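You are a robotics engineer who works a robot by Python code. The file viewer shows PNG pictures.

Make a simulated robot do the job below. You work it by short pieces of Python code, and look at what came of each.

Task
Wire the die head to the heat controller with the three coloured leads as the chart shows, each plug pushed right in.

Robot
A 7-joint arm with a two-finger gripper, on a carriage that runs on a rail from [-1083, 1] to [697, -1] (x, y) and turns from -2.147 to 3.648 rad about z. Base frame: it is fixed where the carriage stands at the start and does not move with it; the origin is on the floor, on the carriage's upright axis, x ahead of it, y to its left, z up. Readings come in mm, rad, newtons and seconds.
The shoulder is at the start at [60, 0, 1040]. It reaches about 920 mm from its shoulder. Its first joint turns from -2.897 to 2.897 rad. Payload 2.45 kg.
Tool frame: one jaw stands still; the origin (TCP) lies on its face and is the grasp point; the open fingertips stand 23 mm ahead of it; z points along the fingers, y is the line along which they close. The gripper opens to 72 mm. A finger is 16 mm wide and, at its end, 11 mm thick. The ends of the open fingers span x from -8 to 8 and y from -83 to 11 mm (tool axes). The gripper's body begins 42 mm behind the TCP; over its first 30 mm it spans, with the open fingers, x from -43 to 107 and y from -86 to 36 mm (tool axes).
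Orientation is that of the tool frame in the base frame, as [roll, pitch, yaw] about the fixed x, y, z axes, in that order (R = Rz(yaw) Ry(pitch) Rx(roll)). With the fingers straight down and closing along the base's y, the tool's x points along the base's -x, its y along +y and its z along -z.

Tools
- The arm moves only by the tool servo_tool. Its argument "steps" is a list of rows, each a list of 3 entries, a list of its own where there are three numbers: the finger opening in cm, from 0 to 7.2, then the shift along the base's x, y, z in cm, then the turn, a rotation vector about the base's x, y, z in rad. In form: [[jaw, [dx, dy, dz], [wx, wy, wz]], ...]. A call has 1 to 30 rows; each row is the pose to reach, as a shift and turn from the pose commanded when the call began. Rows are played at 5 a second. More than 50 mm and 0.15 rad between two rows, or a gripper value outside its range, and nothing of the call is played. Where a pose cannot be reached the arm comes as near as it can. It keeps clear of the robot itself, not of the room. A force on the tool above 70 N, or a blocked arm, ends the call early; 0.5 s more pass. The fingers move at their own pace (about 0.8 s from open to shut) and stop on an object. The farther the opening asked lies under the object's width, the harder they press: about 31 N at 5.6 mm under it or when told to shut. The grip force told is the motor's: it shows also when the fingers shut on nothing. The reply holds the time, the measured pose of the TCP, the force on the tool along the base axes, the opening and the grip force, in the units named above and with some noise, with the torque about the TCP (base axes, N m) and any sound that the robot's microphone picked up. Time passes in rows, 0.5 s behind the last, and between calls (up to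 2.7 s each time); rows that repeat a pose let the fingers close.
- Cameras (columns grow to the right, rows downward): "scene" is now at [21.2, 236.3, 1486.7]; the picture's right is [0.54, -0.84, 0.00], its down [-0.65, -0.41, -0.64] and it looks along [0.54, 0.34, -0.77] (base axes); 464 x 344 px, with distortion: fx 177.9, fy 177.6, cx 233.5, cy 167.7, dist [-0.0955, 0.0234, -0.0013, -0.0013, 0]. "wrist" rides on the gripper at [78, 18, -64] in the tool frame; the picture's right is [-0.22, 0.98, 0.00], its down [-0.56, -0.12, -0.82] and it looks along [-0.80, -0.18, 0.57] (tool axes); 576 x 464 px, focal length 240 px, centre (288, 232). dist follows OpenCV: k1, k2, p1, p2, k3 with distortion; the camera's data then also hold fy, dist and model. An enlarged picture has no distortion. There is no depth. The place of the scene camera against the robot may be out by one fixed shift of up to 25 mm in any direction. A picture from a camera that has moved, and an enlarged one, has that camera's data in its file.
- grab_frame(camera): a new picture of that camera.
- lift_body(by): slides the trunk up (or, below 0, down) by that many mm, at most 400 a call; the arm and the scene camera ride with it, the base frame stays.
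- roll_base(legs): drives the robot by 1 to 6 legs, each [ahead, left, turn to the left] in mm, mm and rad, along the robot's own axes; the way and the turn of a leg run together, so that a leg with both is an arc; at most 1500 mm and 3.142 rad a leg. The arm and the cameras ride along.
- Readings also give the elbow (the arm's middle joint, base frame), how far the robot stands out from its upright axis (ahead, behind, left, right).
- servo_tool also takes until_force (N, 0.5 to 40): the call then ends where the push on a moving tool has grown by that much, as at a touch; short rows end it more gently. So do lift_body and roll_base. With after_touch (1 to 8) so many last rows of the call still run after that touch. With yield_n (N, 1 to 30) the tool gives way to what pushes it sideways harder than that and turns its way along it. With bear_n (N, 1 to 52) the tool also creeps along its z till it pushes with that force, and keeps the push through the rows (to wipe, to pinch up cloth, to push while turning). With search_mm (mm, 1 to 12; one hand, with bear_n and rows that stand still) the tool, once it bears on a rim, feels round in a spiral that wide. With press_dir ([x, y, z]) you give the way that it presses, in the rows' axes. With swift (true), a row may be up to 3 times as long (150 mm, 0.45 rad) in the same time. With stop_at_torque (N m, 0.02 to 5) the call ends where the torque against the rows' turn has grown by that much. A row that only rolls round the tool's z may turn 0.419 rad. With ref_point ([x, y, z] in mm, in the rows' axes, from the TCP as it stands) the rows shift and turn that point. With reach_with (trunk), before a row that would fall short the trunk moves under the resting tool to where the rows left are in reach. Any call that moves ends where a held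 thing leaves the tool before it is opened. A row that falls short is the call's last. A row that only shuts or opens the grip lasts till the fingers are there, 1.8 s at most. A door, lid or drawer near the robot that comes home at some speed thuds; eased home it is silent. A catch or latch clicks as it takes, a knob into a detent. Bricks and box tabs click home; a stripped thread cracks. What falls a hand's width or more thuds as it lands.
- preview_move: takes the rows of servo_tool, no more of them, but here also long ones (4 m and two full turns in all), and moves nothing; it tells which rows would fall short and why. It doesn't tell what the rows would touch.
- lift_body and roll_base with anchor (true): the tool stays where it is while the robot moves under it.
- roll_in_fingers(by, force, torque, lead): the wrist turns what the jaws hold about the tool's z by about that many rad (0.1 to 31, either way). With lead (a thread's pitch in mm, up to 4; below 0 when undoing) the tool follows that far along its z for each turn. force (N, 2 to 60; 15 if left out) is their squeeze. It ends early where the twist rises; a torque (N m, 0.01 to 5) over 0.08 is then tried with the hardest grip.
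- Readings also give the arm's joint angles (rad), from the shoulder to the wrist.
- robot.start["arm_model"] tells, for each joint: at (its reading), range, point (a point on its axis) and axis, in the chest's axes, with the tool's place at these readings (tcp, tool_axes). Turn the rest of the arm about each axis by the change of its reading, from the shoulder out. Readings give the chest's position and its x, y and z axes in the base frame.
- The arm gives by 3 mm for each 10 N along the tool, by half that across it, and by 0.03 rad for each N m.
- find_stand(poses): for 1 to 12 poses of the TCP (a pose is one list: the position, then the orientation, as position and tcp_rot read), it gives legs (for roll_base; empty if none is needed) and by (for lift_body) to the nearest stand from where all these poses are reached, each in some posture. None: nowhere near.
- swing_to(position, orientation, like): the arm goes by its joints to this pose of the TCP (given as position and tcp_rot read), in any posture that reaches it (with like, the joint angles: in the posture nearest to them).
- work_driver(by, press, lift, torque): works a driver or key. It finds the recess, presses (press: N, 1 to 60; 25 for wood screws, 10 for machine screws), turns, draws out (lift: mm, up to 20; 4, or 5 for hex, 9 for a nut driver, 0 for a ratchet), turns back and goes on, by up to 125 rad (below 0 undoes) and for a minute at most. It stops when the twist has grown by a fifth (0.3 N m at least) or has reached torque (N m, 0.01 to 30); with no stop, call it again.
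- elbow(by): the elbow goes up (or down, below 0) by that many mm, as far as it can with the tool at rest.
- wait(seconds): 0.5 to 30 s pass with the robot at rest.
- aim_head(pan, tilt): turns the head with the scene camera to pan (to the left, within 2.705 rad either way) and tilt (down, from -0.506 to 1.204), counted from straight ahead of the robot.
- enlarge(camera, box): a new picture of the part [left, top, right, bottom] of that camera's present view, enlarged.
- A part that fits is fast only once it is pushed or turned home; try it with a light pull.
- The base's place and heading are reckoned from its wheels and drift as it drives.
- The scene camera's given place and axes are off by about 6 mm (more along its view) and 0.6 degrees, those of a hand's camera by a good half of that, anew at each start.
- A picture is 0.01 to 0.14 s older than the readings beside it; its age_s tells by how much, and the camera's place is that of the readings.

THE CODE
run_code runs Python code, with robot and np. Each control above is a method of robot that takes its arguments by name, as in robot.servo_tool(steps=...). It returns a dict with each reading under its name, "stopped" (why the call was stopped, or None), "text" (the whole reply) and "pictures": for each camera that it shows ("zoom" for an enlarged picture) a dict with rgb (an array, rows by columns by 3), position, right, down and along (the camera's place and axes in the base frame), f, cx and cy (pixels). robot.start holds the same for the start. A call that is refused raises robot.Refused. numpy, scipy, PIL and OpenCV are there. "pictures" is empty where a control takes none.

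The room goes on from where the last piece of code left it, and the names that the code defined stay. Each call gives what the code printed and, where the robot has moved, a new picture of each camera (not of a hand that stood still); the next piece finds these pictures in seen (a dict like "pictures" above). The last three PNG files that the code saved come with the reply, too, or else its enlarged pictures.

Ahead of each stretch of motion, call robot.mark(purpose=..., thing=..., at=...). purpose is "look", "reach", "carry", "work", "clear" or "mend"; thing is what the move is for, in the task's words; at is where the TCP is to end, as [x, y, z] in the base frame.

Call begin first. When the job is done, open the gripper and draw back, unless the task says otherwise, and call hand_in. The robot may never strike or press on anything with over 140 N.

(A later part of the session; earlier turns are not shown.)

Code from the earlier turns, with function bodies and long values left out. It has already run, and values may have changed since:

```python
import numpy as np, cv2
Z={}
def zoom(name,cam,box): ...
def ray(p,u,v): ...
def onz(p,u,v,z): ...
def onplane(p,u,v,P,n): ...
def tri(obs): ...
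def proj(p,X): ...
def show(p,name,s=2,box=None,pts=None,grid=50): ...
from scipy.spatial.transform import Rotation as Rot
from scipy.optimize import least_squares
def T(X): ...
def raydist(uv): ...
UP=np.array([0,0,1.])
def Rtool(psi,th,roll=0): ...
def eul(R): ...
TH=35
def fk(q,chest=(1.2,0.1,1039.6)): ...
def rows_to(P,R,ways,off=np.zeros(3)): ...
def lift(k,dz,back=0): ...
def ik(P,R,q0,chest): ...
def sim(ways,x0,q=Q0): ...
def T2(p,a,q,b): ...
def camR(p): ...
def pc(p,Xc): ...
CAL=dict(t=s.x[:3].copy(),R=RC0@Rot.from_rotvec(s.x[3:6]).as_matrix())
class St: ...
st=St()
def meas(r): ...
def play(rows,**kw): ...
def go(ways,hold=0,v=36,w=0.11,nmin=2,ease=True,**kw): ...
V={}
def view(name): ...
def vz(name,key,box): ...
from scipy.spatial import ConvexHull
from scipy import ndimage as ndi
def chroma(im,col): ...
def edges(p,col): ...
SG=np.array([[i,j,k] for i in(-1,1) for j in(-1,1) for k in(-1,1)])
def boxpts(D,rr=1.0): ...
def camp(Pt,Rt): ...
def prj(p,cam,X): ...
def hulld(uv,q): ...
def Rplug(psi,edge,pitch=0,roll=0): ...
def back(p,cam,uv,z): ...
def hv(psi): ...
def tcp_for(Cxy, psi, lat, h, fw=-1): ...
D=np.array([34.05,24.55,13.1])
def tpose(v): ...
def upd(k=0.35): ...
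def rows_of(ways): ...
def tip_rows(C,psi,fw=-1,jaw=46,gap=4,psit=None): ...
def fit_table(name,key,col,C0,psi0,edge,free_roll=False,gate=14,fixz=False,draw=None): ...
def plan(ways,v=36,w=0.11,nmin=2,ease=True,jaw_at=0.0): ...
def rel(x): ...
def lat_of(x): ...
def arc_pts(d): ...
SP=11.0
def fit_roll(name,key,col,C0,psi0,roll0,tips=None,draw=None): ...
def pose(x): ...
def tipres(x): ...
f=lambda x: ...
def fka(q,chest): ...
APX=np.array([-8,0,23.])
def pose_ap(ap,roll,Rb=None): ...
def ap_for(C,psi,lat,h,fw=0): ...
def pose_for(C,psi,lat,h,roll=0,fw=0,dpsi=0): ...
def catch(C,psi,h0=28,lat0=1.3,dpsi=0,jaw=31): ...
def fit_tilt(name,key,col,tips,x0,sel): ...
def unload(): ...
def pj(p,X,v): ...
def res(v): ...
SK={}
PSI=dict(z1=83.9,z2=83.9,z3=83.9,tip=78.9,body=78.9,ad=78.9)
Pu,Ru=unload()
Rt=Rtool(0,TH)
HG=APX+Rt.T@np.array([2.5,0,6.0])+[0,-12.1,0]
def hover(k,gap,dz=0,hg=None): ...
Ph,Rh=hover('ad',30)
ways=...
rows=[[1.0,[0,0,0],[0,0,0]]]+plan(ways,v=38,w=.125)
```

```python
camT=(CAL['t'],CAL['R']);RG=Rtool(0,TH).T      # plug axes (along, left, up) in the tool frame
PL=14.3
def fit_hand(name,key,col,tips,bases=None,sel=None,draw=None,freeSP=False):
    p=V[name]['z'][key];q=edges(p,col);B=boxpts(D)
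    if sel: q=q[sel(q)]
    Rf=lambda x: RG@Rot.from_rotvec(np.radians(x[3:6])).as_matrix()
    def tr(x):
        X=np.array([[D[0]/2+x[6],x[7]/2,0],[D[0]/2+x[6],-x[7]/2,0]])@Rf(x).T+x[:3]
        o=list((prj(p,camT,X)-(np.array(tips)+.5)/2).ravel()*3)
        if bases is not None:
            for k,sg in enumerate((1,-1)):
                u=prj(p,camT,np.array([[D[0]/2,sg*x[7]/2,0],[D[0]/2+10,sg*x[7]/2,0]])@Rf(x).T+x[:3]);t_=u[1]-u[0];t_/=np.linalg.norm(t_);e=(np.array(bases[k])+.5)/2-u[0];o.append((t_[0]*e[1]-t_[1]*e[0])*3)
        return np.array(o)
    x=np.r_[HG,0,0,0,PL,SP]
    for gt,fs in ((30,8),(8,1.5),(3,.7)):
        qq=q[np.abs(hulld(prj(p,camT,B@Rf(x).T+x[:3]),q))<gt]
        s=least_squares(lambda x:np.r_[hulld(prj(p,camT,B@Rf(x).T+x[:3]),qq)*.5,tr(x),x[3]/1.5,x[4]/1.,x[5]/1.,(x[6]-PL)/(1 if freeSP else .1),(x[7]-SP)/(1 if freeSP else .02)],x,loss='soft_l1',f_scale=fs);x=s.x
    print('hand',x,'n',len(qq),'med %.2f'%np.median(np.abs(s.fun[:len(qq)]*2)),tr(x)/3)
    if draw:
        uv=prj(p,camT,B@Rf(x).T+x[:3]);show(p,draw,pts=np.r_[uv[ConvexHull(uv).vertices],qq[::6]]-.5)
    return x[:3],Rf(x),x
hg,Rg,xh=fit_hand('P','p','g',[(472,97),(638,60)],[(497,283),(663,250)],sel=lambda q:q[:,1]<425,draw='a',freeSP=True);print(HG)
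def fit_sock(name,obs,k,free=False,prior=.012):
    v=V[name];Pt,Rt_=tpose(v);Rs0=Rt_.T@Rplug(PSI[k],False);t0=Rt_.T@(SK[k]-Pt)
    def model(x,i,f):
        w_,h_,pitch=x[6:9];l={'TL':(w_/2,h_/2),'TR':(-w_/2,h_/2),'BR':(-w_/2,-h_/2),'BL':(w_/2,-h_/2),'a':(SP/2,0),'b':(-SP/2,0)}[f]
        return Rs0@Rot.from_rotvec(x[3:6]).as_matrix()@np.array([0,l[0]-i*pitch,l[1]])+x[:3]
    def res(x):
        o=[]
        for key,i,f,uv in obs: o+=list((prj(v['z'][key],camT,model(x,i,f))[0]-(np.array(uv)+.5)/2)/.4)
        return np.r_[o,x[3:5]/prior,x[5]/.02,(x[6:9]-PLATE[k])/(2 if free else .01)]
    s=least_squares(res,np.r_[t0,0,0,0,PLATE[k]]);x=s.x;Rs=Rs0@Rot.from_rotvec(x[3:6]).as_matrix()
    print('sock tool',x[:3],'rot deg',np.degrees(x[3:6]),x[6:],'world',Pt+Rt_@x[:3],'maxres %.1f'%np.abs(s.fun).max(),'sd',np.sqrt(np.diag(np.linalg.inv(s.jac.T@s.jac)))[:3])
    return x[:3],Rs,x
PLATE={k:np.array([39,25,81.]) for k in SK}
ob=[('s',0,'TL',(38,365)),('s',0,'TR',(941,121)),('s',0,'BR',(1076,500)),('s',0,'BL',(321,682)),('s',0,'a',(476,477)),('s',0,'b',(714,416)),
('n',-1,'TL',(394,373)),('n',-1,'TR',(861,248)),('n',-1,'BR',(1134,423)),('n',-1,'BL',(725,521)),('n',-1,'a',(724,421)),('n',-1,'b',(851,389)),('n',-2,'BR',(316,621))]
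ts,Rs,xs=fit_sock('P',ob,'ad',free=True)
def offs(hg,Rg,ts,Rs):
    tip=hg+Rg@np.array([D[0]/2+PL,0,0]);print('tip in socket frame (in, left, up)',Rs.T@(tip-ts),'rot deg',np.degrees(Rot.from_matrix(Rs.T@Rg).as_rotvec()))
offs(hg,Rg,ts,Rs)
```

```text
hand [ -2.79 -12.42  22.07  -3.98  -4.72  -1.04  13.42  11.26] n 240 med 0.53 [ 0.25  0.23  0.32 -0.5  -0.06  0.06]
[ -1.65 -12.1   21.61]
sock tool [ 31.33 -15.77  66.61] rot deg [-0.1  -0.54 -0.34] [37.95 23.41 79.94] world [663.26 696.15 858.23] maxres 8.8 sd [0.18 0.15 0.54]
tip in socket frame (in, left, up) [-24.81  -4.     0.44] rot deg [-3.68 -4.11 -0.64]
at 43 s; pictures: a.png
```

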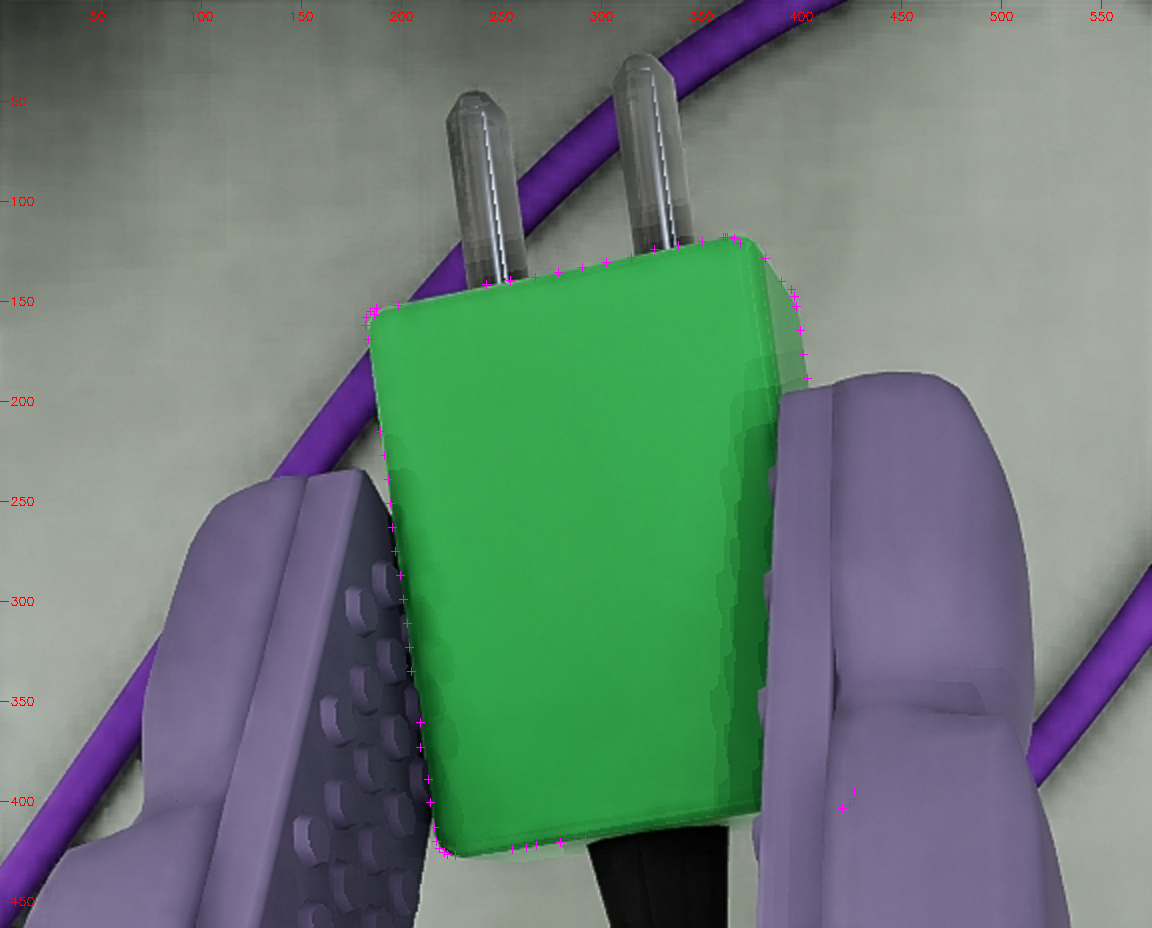

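```python
GEO=dict(L=34.05,W=24.55,T=13.1,r=1.0,SP=11.1,PL=14.3,pr=2.0)
def smp(im,pts): return np.stack([ndi.map_coordinates(im[...,c],[pts[...,1]-.5,pts[...,0]-.5],order=1,mode='nearest') for c in range(3)],-1)
def isfing(o): return (np.minimum(o[...,0],o[...,2])-o[...,1]>3)&(o[...,2]-o[...,1]>10)&((np.minimum(o[...,0],o[...,2])-o[...,1])/(o.max(-1)+15)<.2)
def model_uv(p,cam,c,R,G):
    return prj(p,cam,boxpts([G['L'],G['W'],G['T']],G['r'])@R.T+c)
def pin_line(p,cam,c,R,G,sg,side,xs):
    X=np.c_[xs,np.full(len(xs),sg*G['SP']/2),np.zeros(len(xs))]@R.T+c
    n=np.cross(R[:,0],X-cam[0]);n/=np.linalg.norm(n,axis=1)[:,None]
    return prj(p,cam,X+side*G['pr']*n)
def measure(p,cam,c,R,G,col,rng):
    im=cv2.GaussianBlur(p['rgb'].astype(float),(0,0),.6);H,W_=im.shape[:2]
    uv=model_uv(p,cam,c,R,G);hl=ConvexHull(uv);P_=uv[hl.vertices];ts=np.arange(-rng,rng+.01,.25);qb=[]
    sc=p['f']/((c-cam[0])@cam[1][:,2])
    for a,b in zip(P_,np.roll(P_,-1,0)):
        l=np.linalg.norm(b-a)
        if l<1.5*sc: continue
        t=(b-a)/l;n=np.array([t[1],-t[0]])
        if n@(a-P_.mean(0))<0:n=-n
        for s_ in np.arange(.3*sc,l-.3*sc,.5*sc):
            q=a+t*s_
            if not(8<q[0]<W_-8 and 8<q[1]<H-8):continue
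            pr=smp(im,q+ts[:,None]*n);ch=chroma(pr[None],col)[0];g_=-(ch[4:]-ch[:-4]);k=g_.argmax()
            if g_[k]<.035 or k in(0,len(g_)-1):continue
            # outermost strong drop
            kk=[j for j in range(1,len(g_)-1) if g_[j]>=g_[j-1] and g_[j]>g_[j+1] and g_[j]>max(.035,.3*g_[k])];k=kk[-1] if kk else k
            e=q+(ts[k+2])*n;o=smp(im,(e+2.5*n)[None])[0];i_=smp(im,(e-2.5*n)[None])[0]
            if isfing(o) or o.max()<32 or chroma(o[None,None],col)[0,0]>.13 or chroma(i_[None,None],col)[0,0]<.1:continue
            qb.append(e)
    qp=[]
    xs=np.arange(G['L']/2+1,G['L']/2+G['PL']-2.5,.6)
    for sg in(1,-1):
        for side in(1,-1):
            U=pin_line(p,cam,c,R,G,sg,side,xs);O=pin_line(p,cam,c,R,G,sg,-side,xs);oth=pin_line(p,cam,c,R,G,-sg,0,np.array([G['L']/2,G['L']/2+G['PL']]))
            for u,o in zip(U,O):
                if hulld(uv,u[None])[0]<.5*sc or not(8<u[0]<W_-8 and 8<u[1]<H-8):continue
                t=oth[1]-oth[0];t/=np.linalg.norm(t)
                if abs(t[0]*(u-oth[0])[1]-t[1]*(u-oth[0])[0])<(G['pr']+.6)*sc:continue
                n=(u-o)/np.linalg.norm(u-o);t2_=np.arange(-min(rng,.9*sc),min(rng,1.2*sc)+.01,.25);pr=smp(im,u+t2_[:,None]*n);g_=np.linalg.norm(pr[4:]-pr[:-4],axis=1)
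                kk=[j for j in range(1,len(g_)-1) if g_[j]>=g_[j-1] and g_[j]>g_[j+1] and g_[j]>max(10,.35*g_.max())]
                if kk: qp.append((sg,side,u+t2_[kk[-1]+2]*n))
    return np.array(qb),qp
def resid(p,cam,c,R,G,qb,qp,tips=None):
    o=list(hulld(model_uv(p,cam,c,R,G),qb));xs=np.array([G['L']/2,G['L']/2+10])
    Ls={(sg,sd):pin_line(p,cam,c,R,G,sg,sd,xs) for sg in(1,-1) for sd in(1,-1)}
    for sg,sd,e in qp:
        u=Ls[sg,sd];t=u[1]-u[0];t/=np.linalg.norm(t);o.append(t[0]*(e-u[0])[1]-t[1]*(e-u[0])[0])
    if tips is not None:
        X=np.array([[G['L']/2+G['PL'],G['SP']/2,0],[G['L']/2+G['PL'],-G['SP']/2,0]])@R.T+c;u=prj(p,cam,X);tp=(np.array(tips)+.5)/2
        if np.linalg.norm(u-tp)>np.linalg.norm(u[::-1]-tp):u=u[::-1]
        o+=list((u-tp).ravel()*1.5)
    return np.array(o)
# on-edge plugs with both pins in sight: (view,key,colour,x,y,psi,tips)
items=[('A','y','y',273.2,496,184.3,[(290,100),(380,66)]),('A','y','y',270,536.3,184.3,[(837,141),(963,109)]),('G','g','g',253,292.8,204.5,[(138,309),(193,352)]),('I','g','g',255.2,283.9,209,[(160,289),(214,332)]),
 ('N','g','g',235,351,197.4,[(806,365),(850,327)]),('K','g','g',235,351.5,197.4,[(927,458),(975,427)]),('B','g','g',246.2,312.7,197.1,None),('G','g','g',235.5,351.2,196.9,None)]
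cams=[camp(*tpose(V[it[0]])) for it in items]
X0=[]
for it in items:
    x=fit_table(it[0],it[1],it[2],it[3:5],it[5],True);X0.append([x[0],x[1],x[2]+12.27,x[3],0,0])
X0=np.array(X0);keysG=['L','W','T','r','SP','PL','pr']
def PR(x): return x[:3],Rplug(x[3],True,x[4],x[5])
G=dict(GEO)
for rng in (5,3):
    M=[measure(V[it[0]]['z'][it[1]],cams[i],*PR(X0[i]),G,it[2],rng) for i,it in enumerate(items)]
    def res(v):
        G=dict(zip(keysG,v[:7]));o=[[(v[0]-34.05)*300]]
        for i,it in enumerate(items):
            x=v[7+6*i:13+6*i];o+=[resid(V[it[0]]['z'][it[1]],cams[i],*PR(x),G,*M[i],it[6]),x[4:]/.15]
        return np.concatenate(o)
    s=least_squares(res,np.r_[[G[k] for k in keysG],X0.ravel()],loss='soft_l1',f_scale=.5,max_nfev=12);G=dict(zip(keysG,s.x[:7]));X0=s.x[7:].reshape(-1,6)
    print({k:round(float(v_),2) for k,v_ in G.items()},np.median(np.abs(s.fun)),[(len(m[0]),len(m[1])) for m in M])
print(np.c_[X0,X0[:,2]-G['W']/2])
```

```text
fit [273.11 496.26 802.86 184.23   0.  ] n 337 med 0.28
fit [269.91 536.71 802.54 184.31   0.  ] n 378 med 0.36
fit [253.04 292.83 802.26 204.53   0.  ] n 185 med 0.3
fit [255.21 283.86 802.64 208.98   0.  ] n 207 med 0.44
fit [234.97 351.04 798.94 197.68   0.  ] n 209 med 0.24
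fit [235.01 352.09 798.85 197.57   0.  ] n 208 med 0.29
fit [247.21 313.35 801.31 197.08   0.  ] n 162 med 0.32
fit [235.55 351.16 802.51 196.92   0.  ] n 240 med 0.27
{'L': 34.25, 'W': 24.47, 'T': 13.21, 'r': 0.68, 'SP': 11.25, 'PL': 14.18, 'pr': 1.97} 0.31570102396233324 [(208, 56), (223, 64), (145, 42), (161, 26), (198, 55), (198, 57), (136, 21), (166, 0)]
{'L': 34.04, 'W': 24.01, 'T': 13.06, 'r': 0.36, 'SP': 11.21, 'PL': 14.27, 'pr': 1.97} 0.3117296380436727 [(217, 51), (226, 60), (146, 42), (162, 24), (137, 51), (149, 52), (140, 19), (170, 12)]
[[273.3  495.75 816.1  183.93   0.31  -0.02 804.1 ]
 [270.27 535.78 816.12 183.96   0.19  -0.2  804.11]
 [253.14 293.05 814.81 204.73   0.03  -0.03 802.81]
 [255.17 283.67 814.57 209.21   0.08  -0.52 802.57]
 [235.14 350.67 812.35 197.3    0.05  -0.11 800.34]
 [235.14 351.67 812.3  197.12   0.07  -0.09 800.29]
 [247.16 313.54 814.14 197.38   0.02  -0.09 802.13]
 [235.95 351.23 816.21 196.91   0.03  -0.02 804.21]]
at 43 s; pictures: none, as the robot has not moved
```

```python
GEO=dict(L=34.0,W=24.15,T=13.05,r=0.6,SP=11.15,PL=14.25,pr=1.97);PL=14.25
def fit_hand(name,key,col,tips,draw=None,G=None,x0=None,prior=(1.5,1.5,.7)):
    G=G or GEO;p=V[name]['z'][key];Rf=lambda x: RG@Rot.from_rotvec(np.radians(x[3:6])).as_matrix()
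    x=np.r_[HG,0,0,0] if x0 is None else np.array(x0,float)
    def tipr(x):
        X=np.array([[G['L']/2+G['PL'],G['SP']/2,0],[G['L']/2+G['PL'],-G['SP']/2,0]])@Rf(x).T+x[:3];return (prj(p,camT,X)-(np.array(tips)+.5)/2).ravel()
    xx=x.copy();x=least_squares(lambda y:np.r_[tipr(y),(y-xx)*[1,1,1,10,10,10]],x).x
    for rng in (12,6,3.5):
        qb,qp=measure(p,camT,x[:3],Rf(x),G,col,rng)
        s=least_squares(lambda x:np.r_[resid(p,camT,x[:3],Rf(x),G,qb,qp,tips),x[3:]/np.array(prior)],x,loss='soft_l1',f_scale=.6);x=s.x
    print('hand',x,len(qb),len(qp),'med %.2f'%np.median(np.abs(s.fun)),'tip',x[:3]+Rf(x)@np.array([G['L']/2+G['PL'],0,0]),'tipres',tipr(x))
    if draw:
        X=np.array([[sx*(G['L']/2-.2),sy*(G['W']/2-.2),sz*(G['T']/2-.2)] for sx,sy,sz in SG])@Rf(x).T+x[:3]
        show(p,draw,pts=np.r_[prj(p,camT,X),qb[::3],np.array([e for _,_,e in qp])[::2]]-.5)
    return x[:3],Rf(x),x
hg,Rg,xh=fit_hand('P','p','g',[(472,97),(638,60)],draw='a');offs(hg,Rg,ts,Rs)
a1,a2,a3=fit_hand('O','g','g',[(318,299),(416,279)])
SP=11.15;ts,Rs,xs=fit_sock('P',ob,'ad',free=True);offs(hg,Rg,ts,Rs)
SP=11.0;ts,Rs,xs=fit_sock('P',ob[:-1],'ad',free=True);offs(hg,Rg,ts,Rs)
```

```text
hand [ -1.87 -11.86  20.5   -2.92  -2.52  -0.32] 126 57 med 0.65 tip [ 17.17 -11.72  45.28] tipres [ 0.49 -2.69  0.63 -3.95]
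tip in socket frame (in, left, up) [-25.53  -4.23   0.89] rot deg [-2.63 -1.91  0.08]
hand [ -1.24 -11.74  19.99  -1.81  -0.69  -0.12] 134 56 med 0.44 tip [ 16.99 -11.68  45.37] tipres [ 1.16 -0.98  1.16 -2.32]
sock tool [ 30.74 -16.25  68.37] rot deg [-0.1  -0.54 -0.34] [38.45 23.72 80.99] world [663.   697.32 856.73] maxres 8.8 sd [0.18 0.15 0.55]
tip in socket frame (in, left, up) [-26.62  -4.72   2.4 ] rot deg [-2.63 -1.91  0.08]
sock tool [ 31.32 -15.78  66.62] rot deg [-0.1  -0.53 -0.33] [37.95 23.41 79.93] world [663.26 696.15 858.22] maxres 8.8 sd [0.18 0.15 0.54]
tip in socket frame (in, left, up) [-25.54  -4.23   0.9 ] rot deg [-2.63 -1.92  0.06]
at 43 s; pictures: a.png
```

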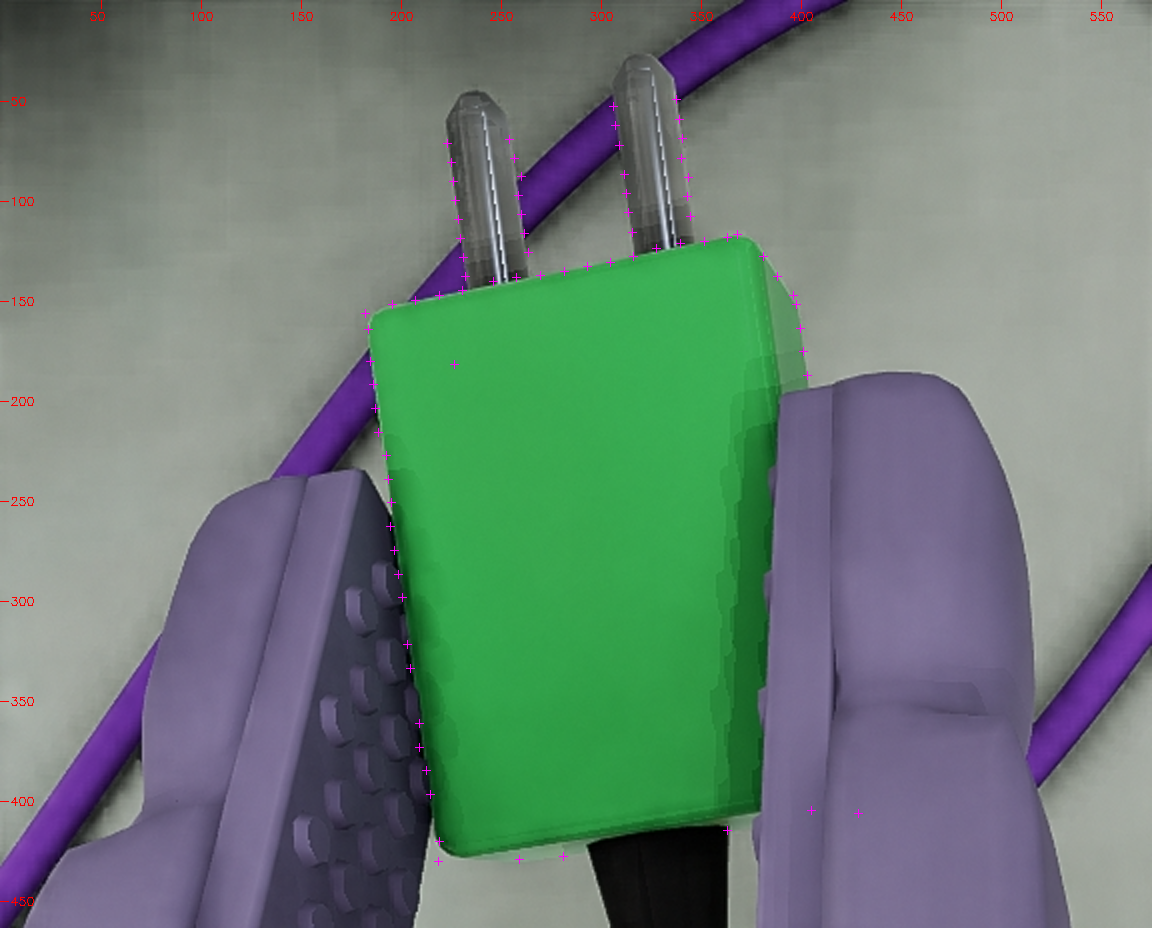

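```python
def fit_sock(name,obs,k,free=False,prior=.012,verbose=False):
    v=V[name];Pt,Rt_=tpose(v);Rs0=Rt_.T@Rplug(PSI[k],False);t0=Rt_.T@(SK[k]-Pt)
    def model(x,i,f):
        w_,h_,pitch,oy,oz=x[6:11];l={'TL':(w_/2+oy,h_/2+oz),'TR':(-w_/2+oy,h_/2+oz),'BR':(-w_/2+oy,-h_/2+oz),'BL':(w_/2+oy,-h_/2+oz),'a':(SP/2,0),'b':(-SP/2,0)}[f]
        return Rs0@Rot.from_rotvec(x[3:6]).as_matrix()@np.array([0,l[0]-i*pitch,l[1]])+x[:3]
    def res(x):
        o=[]
        for key,i,f,uv in obs: o+=list((prj(v['z'][key],camT,model(x,i,f))[0]-(np.array(uv)+.5)/2)/.4)
        return np.r_[o,x[3:5]/prior,x[5]/.02,(x[6:11]-PLATE[k])/(2 if free else .01)]
    s=least_squares(res,np.r_[t0,0,0,0,PLATE[k]]);x=s.x;Rs=Rs0@Rot.from_rotvec(x[3:6]).as_matrix()
    print('sock tool',x[:3],'rot deg',np.degrees(x[3:6]),x[6:],'world',Pt+Rt_@x[:3],'maxres %.1f'%np.abs(s.fun).max())
    if verbose: print(s.fun[:2*len(obs)].reshape(-1,2).T*.4)
    return x[:3],Rs,x
PLATE={k:np.array([38,23.5,80.5,0,0]) for k in SK};SP=11.1
ts,Rs,xs=fit_sock('P',ob,'ad',free=True,verbose=True);offs(hg,Rg,ts,Rs)
```

```text
sock tool [ 30.84 -16.1   67.43] rot deg [-0.17 -0.5  -0.38] [38.1  23.41 80.37 -0.23  0.53] world [663.02 696.59 857.36] maxres 3.3
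[[ 0.19  0.18  0.71  0.13 -0.88 -0.63 -0.39 -0.37 -0.47  0.05  1.31  1.   -0.64]
 [-0.18  0.28  0.22  0.3  -0.55 -0.21  0.51  0.15  0.19  0.33 -0.37 -0.35 -0.24]]
tip in socket frame (in, left, up) [-25.91  -4.58   1.74] rot deg [-2.56 -1.95  0.11]
at 43 s; pictures: none, as the robot has not moved
```

```python
def target(hg,Rg,ts,Rs,name,gap,dz=0,dl=0,rotk=1.0):
    # tool pose that puts the pin tips gap before the socket
    Pt,Rt_=tpose(V[name]);Pt=V[name]['Pc'];Rt_=V[name]['Rc']
    Sw=Pt+Rt_@ts;Rsw=Rt_@Rs
    Rn_=Rot.from_rotvec(Rot.from_matrix(Rsw@(Rt_@Rg).T).as_rotvec()*rotk).as_matrix()@Rt_
    tip=hg+Rg@np.array([GEO['L']/2+GEO['PL'],0,0])
    return Sw+Rsw@np.array([-gap,dl,dz])-Rn_@tip,Rn_,Rsw
Pn,Rn_,Rsw=target(hg,Rg,ts,Rs,'P',4,dz=0.5,rotk=.7);print(Pn-st.P)
robot.mark(purpose='carry',thing='green lead plug to ADAPTOR',at=list(map(float,Pn)))
go([(Pn,Rn_,10)],v=9,nmin=3);upd(.3);view('Q');show(vz('Q','s',[190,70,300,170]),'a');show(vz('Q','n',[0,100,150,200]),'b')
```

```text
[ 0.27 22.62 -0.33]
stop None | P [664.4 646.2 869.7] dP [-0.75  1.63 -0.8 ] dR [0.0086, -0.0002, -0.0001] F [-0.1, 0.0, 0.2] T [-0.02, 0.02, -0.03] w 23.8 29.3 q [-1.173, 1.026, -0.222, 1.518, 2.126, 0.607, 0.63] el [493.7, 335.4, 1219.1]
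["joints allow a turn about the tool's z of: [3.316, -4.712]"]
at 44 s; pictures: scene, wrist, a.png, b.png
```

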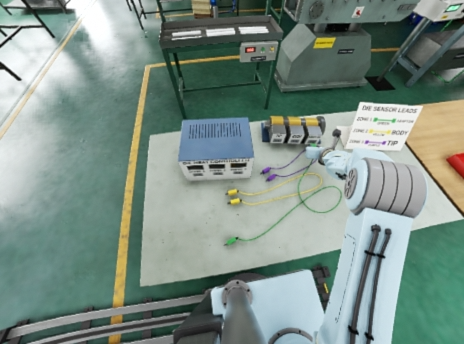

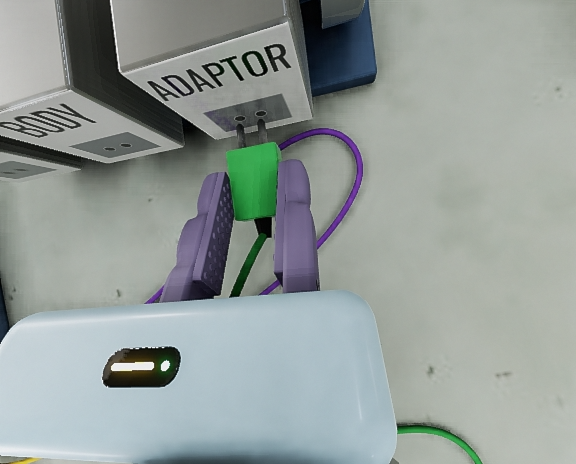

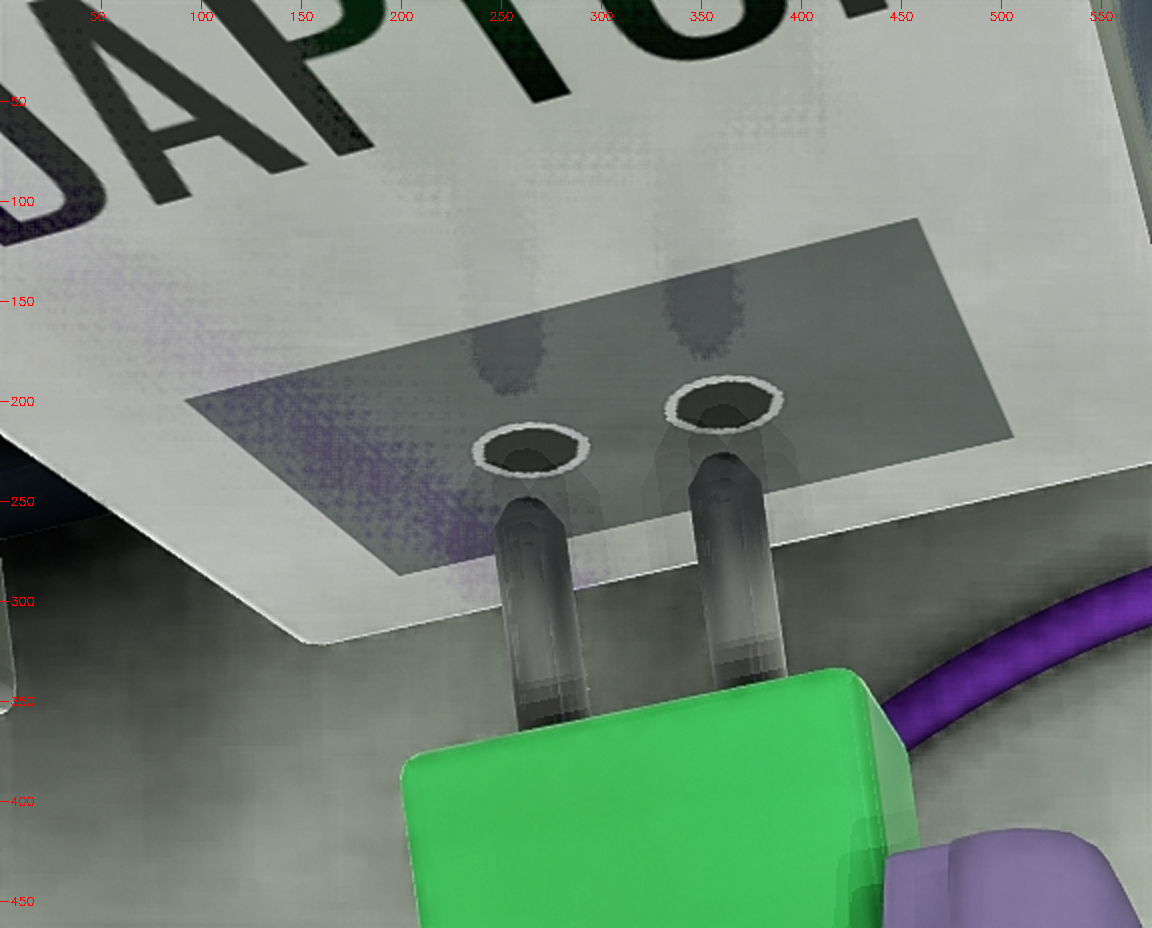

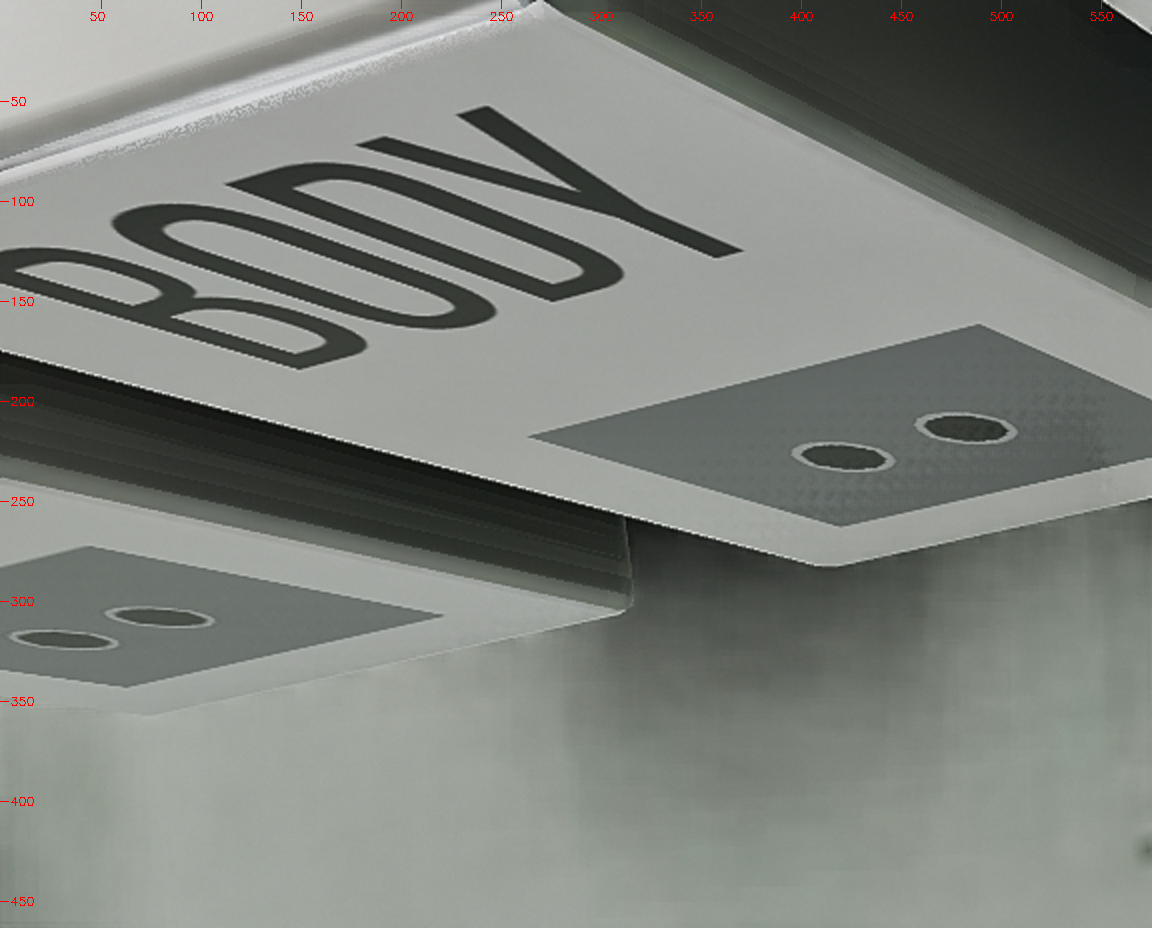

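```python
def fit_sock(name,obs,k,free=False,prior=.012,verbose=False):
    v=V[name];Pt,Rt_=tpose(v);Rs0=Rt_.T@Rplug(PSI[k],False);t0=Rt_.T@(SK[k]-Pt)
    def model(x,i,f):
        w_,h_,pitch,ox=x[6:10];l={'TL':(0,w_/2,h_/2),'TR':(0,-w_/2,h_/2),'BR':(0,-w_/2,-h_/2),'BL':(0,w_/2,-h_/2),'a':(-ox,SP/2,0),'b':(-ox,-SP/2,0)}[f]
        return Rs0@Rot.from_rotvec(x[3:6]).as_matrix()@(np.array(l)-[0,i*pitch,0])+x[:3]
    def res(x):
        o=[]
        for key,i,f,uv in obs: o+=list((prj(v['z'][key],camT,model(x,i,f))[0]-(np.array(uv)+.5)/2)/.4)
        return np.r_[o,x[3:5]/prior,x[5]/.02,(x[6:10]-PLATE[k])/(2 if free else .01)]
    s=least_squares(res,np.r_[t0,0,0,0,PLATE[k]]);x=s.x;Rs=Rs0@Rot.from_rotvec(x[3:6]).as_matrix()
    print('sock tool',x[:3],'rot deg',np.degrees(x[3:6]),x[6:],'world',Pt+Rt_@x[:3],'maxres %.1f'%np.abs(s.fun).max())
    if verbose: print(s.fun[:2*len(obs)].reshape(-1,2).T*.4)
    return x[:3],Rs,x
PLATE={k:np.array([38,23.5,80.5,.4]) for k in SK};SP=11.15
_=fit_sock('P',ob,'ad',free=True)
obQ=[('s',0,'TL',(184,399)),('s',0,'TR',(918,218)),('s',0,'BR',(1014,437)),('s',0,'BL',(399,575)),('s',0,'a',(531,449)),('s',0,'b',(724,404)),
('n',-1,'TL',(527,437)),('n',-1,'TR',(979,324)),('n',-1,'BL',(841,526)),('n',-1,'a',(843,457)),('n',-1,'b',(966,428)),('n',-2,'BR',(445,616)),('n',-2,'TR',(90,546)),('n',-2,'BL',(126,687)),('n',-2,'a',(64,640)),('n',-2,'b',(160,617))]
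ts,Rs,xs=fit_sock('Q',obQ,'ad',free=True);offs(hg,Rg,ts,Rs)
tip=hg+Rg@np.array([GEO['L']/2+GEO['PL'],0,0]);print(prj(V['Q']['z']['s'],camT,[tip+Rg[:,1]*5.57,tip-Rg[:,1]*5.57])*2)
```

```text
sock tool [ 30.85 -16.23  68.4 ] rot deg [-0.11 -0.54 -0.33] [38.43 23.64 80.94  0.44] world [663.04 697.41 856.81] maxres 1.0
sock tool [ 17.59 -11.82  50.08] rot deg [-0.16 -0.13 -0.38] [38.54 23.54 81.29  0.42] world [662.65 697.31 855.39] maxres 1.7
tip in socket frame (in, left, up) [-4.09 -0.21  2.48] rot deg [-0.79 -1.29  0.01]
[[524.68 498.43]
 [720.7  451.84]]
at 44 s; pictures: none, as the robot has not moved
```

```python
ain=st.R@Rs[:,0];ain[2]=0;ain/=np.linalg.norm(ain);lft=np.cross(UP,ain)
base=st.P-lft*0.2-UP*0.3
ways=[(base+ain*s_,st.R,10) for s_ in np.arange(1.5,22.6,1.75)]
robot.mark(purpose='work',thing='green lead plug into ADAPTOR',at=list(map(float,base+ain*18.5)))
Pq=st.P.copy();r=play(rows_of(ways),until_force=8);print('moved',(st.P-Pq)@ain,(st.P-Pq)@lft,(st.P-Pq)[2]);view('R');show(vz('R','s',[190,90,300,200]),'a')
```

```text
stop stopped in row 10: the force on the tool changed by as much as was asked; the commanded pose now lies on the row's line, as far along as the tool got | P [667.7 655.  871.6] dP [0. 0. 0.] dR [0.0, 0.0, 0.0] F [0.3, 1.1, -1.2] T [-0.07, -0.17, -0.01] w 23.8 29.3 q [-1.18, 1.045, -0.23, 1.473, 2.101, 0.586, 0.677] el [492.7, 339.5, 1210.2]
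["joints allow a turn about the tool's z of: [3.316, -4.712]", "stopped in row 10: the force on the tool changed by as much as was asked; the commanded pose now lies on the row's line, as far along as the tool got"]
moved 10.29664586320945 -0.7369383658190591 1.3412959119735888
at 46 s; pictures: scene, wrist, a.png
```

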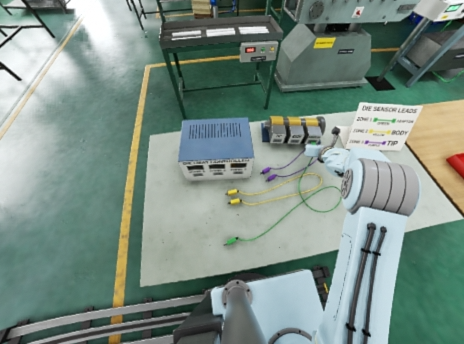

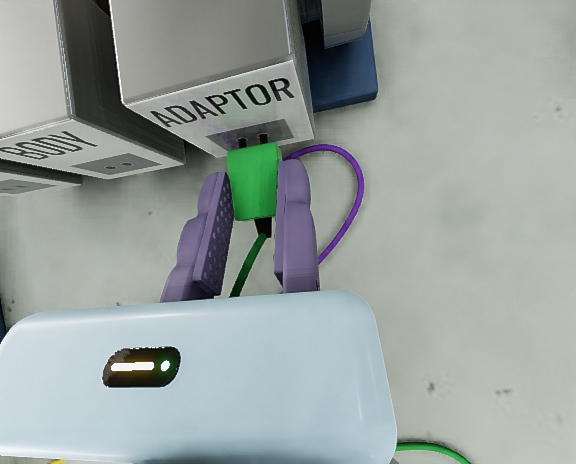

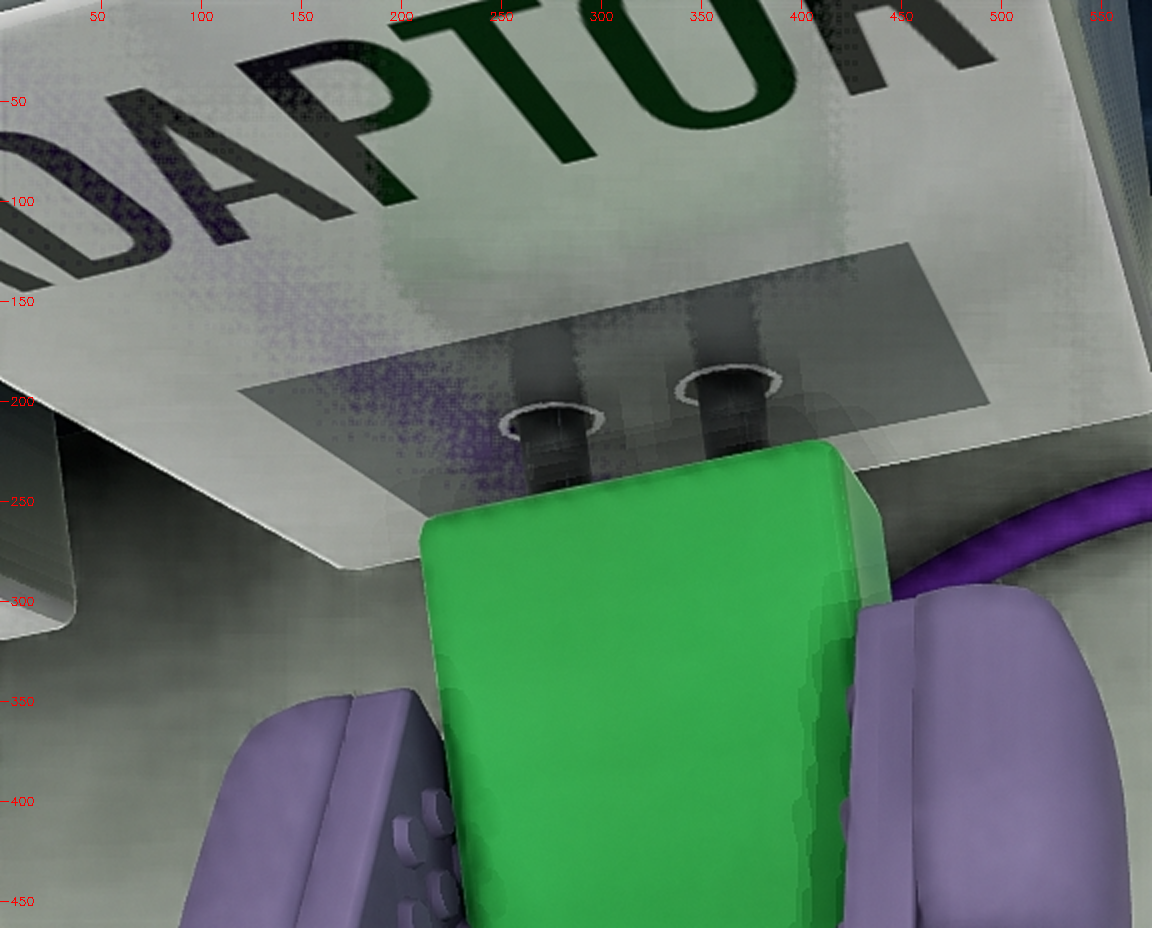

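```python
Rr_=Rot.from_rotvec(-ain*np.radians(.5)).as_matrix();cw=st.P+st.R@hg
R2=Rr_@st.R;base=cw-R2@hg
ways=[(base+ain*s_-UP*(0.4+max(0,s_-9)*.25),R2,10) for s_ in np.arange(2,16.1,1.5)]
Pq=st.P.copy();r=play(rows_of(ways),until_force=22);print('moved',(meas(r)[0]-Pq)@ain,(meas(r)[0]-Pq)@lft,(meas(r)[0]-Pq)[2]);view('S');show(vz('S','s',[190,90,300,200]),'a')
zoom('sd','scene',[285,120,345,165]);show(Z['sd'],'b')
```

```text
stop stopped in row 10: the force on the tool changed by as much as was asked; the commanded pose now lies on the row's line, as far along as the tool got | P [669.1 662.8 870.8] dP [0. 0. 0.] dR [0.0, 0.0, 0.0] F [-1.8, -3.7, 2.0] T [0.04, -0.05, 0.11] w 23.8 28.8 q [-1.173, 1.054, -0.213, 1.438, 2.068, 0.548, 0.723] el [493.1, 338.6, 1208.3]
["joints allow a turn about the tool's z of: [3.316, -4.712]", 'heard: snap', "stopped in row 10: the force on the tool changed by as much as was asked; the commanded pose now lies on the row's line, as far along as the tool got"]
moved 7.922584115728779 0.18072334990606564 -0.8000000000000682
at 49 s; pictures: scene, wrist, a.png, b.png
```

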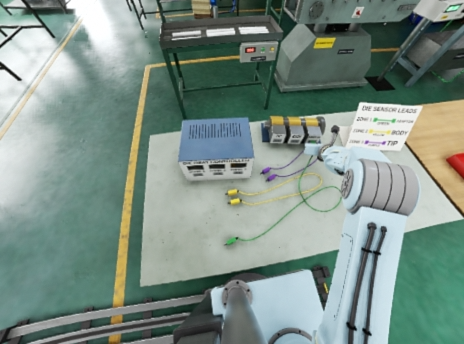

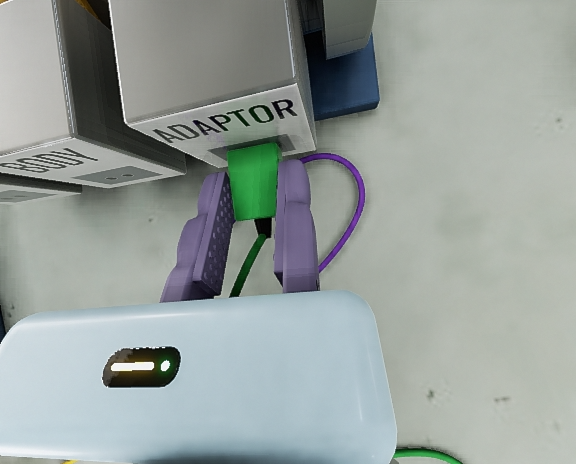

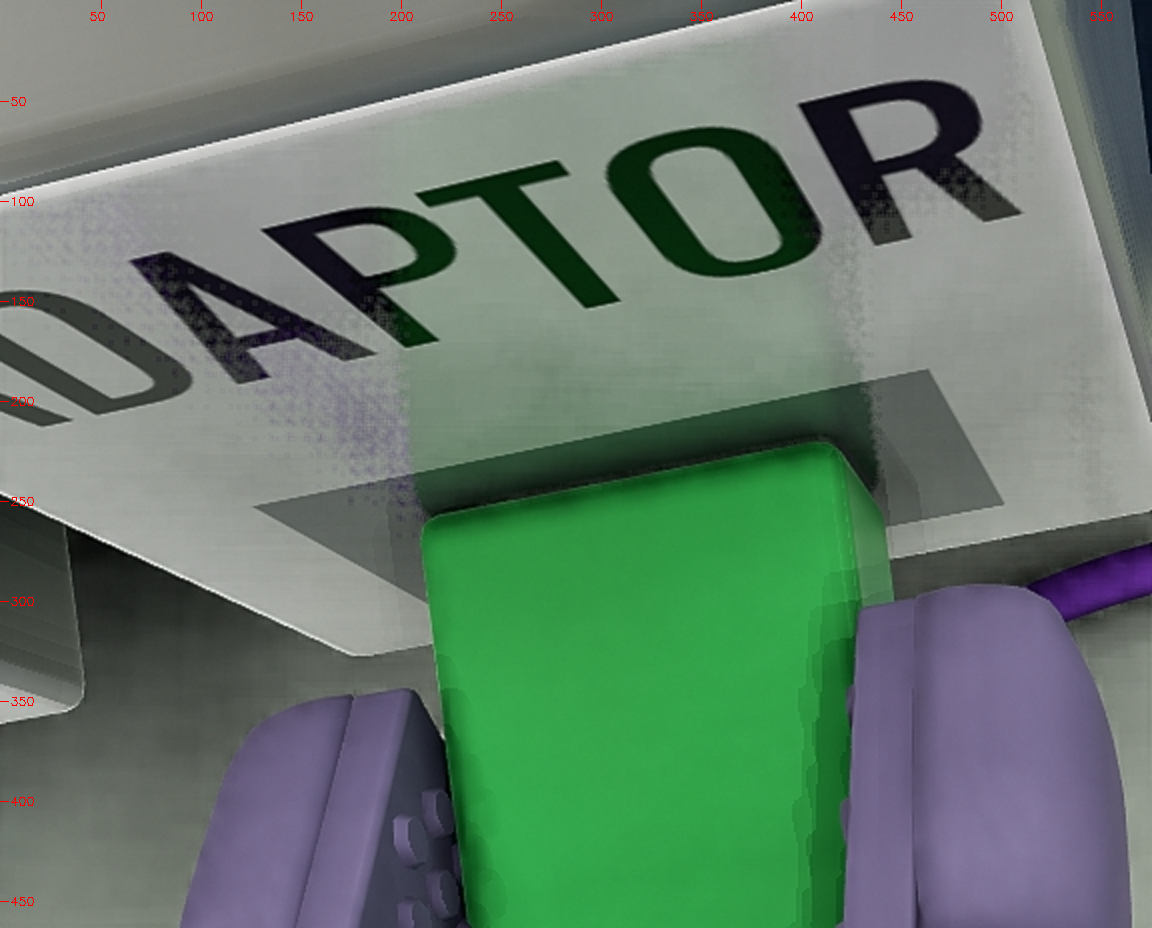

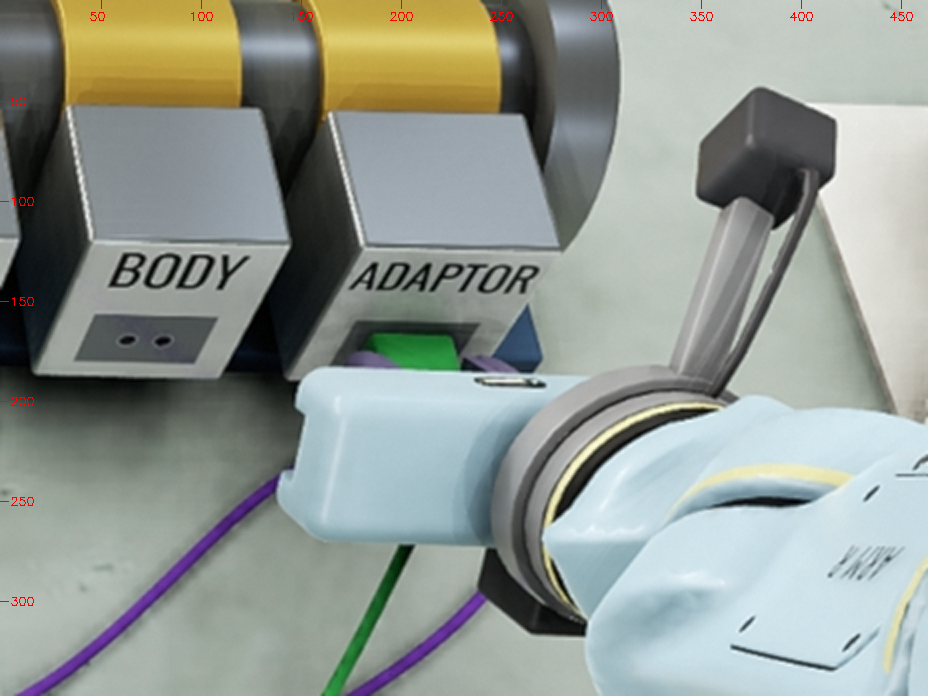

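```python
PLATE={k:np.array([38.48,23.6,81.1,.43]) for k in SK}
obS=[('s',0,'TL',(254,506)),('s',0,'TR',(929,369)),('s',0,'BR',(1004,504))]
vz('S','n',[0,130,180,230]);show(V['S']['z']['n'],'b')
ts,Rs,xs=fit_sock('S',obS,'ad',prior=.004);offs(hg,Rg,ts,Rs)
Pq=st.P.copy();robot.mark(purpose='work',thing='green lead plug in ADAPTOR, light pull',at=list(map(float,Pq-ain*2.2)))
r=play(rows_of([(Pq-ain*s_+UP*.3,st.R,10) for s_ in (1.1,2.2,2.2,2.2)]));view('T');show(vz('T','s',[190,90,300,200]),'a')
```

```text
sock tool [  7.53 -11.99  35.59] rot deg [ 0.01 -0.27 -0.46] [38.48 23.6  81.1   0.43] world [663.4  697.65 855.96] maxres 1.2
tip in socket frame (in, left, up) [13.56 -0.22  1.9 ] rot deg [-1.58 -0.73  0.1 ]
stop None | P [669.1 662.8 870.9] dP [ 0.44  2.16 -0.2 ] dR [-0.0039, 0.0009, 0.003] F [-0.7, -0.7, -0.3] T [-0.03, -0.11, 0.05] w 23.8 28.6 q [-1.173, 1.054, -0.213, 1.438, 2.07, 0.546, 0.723] el [493.1, 338.6, 1208.3]
['mean force: [-0.71, -1.05, -0.56]', "joints allow a turn about the tool's z of: [3.316, -4.712]"]
at 50 s; pictures: scene, wrist, b.png, a.png
```

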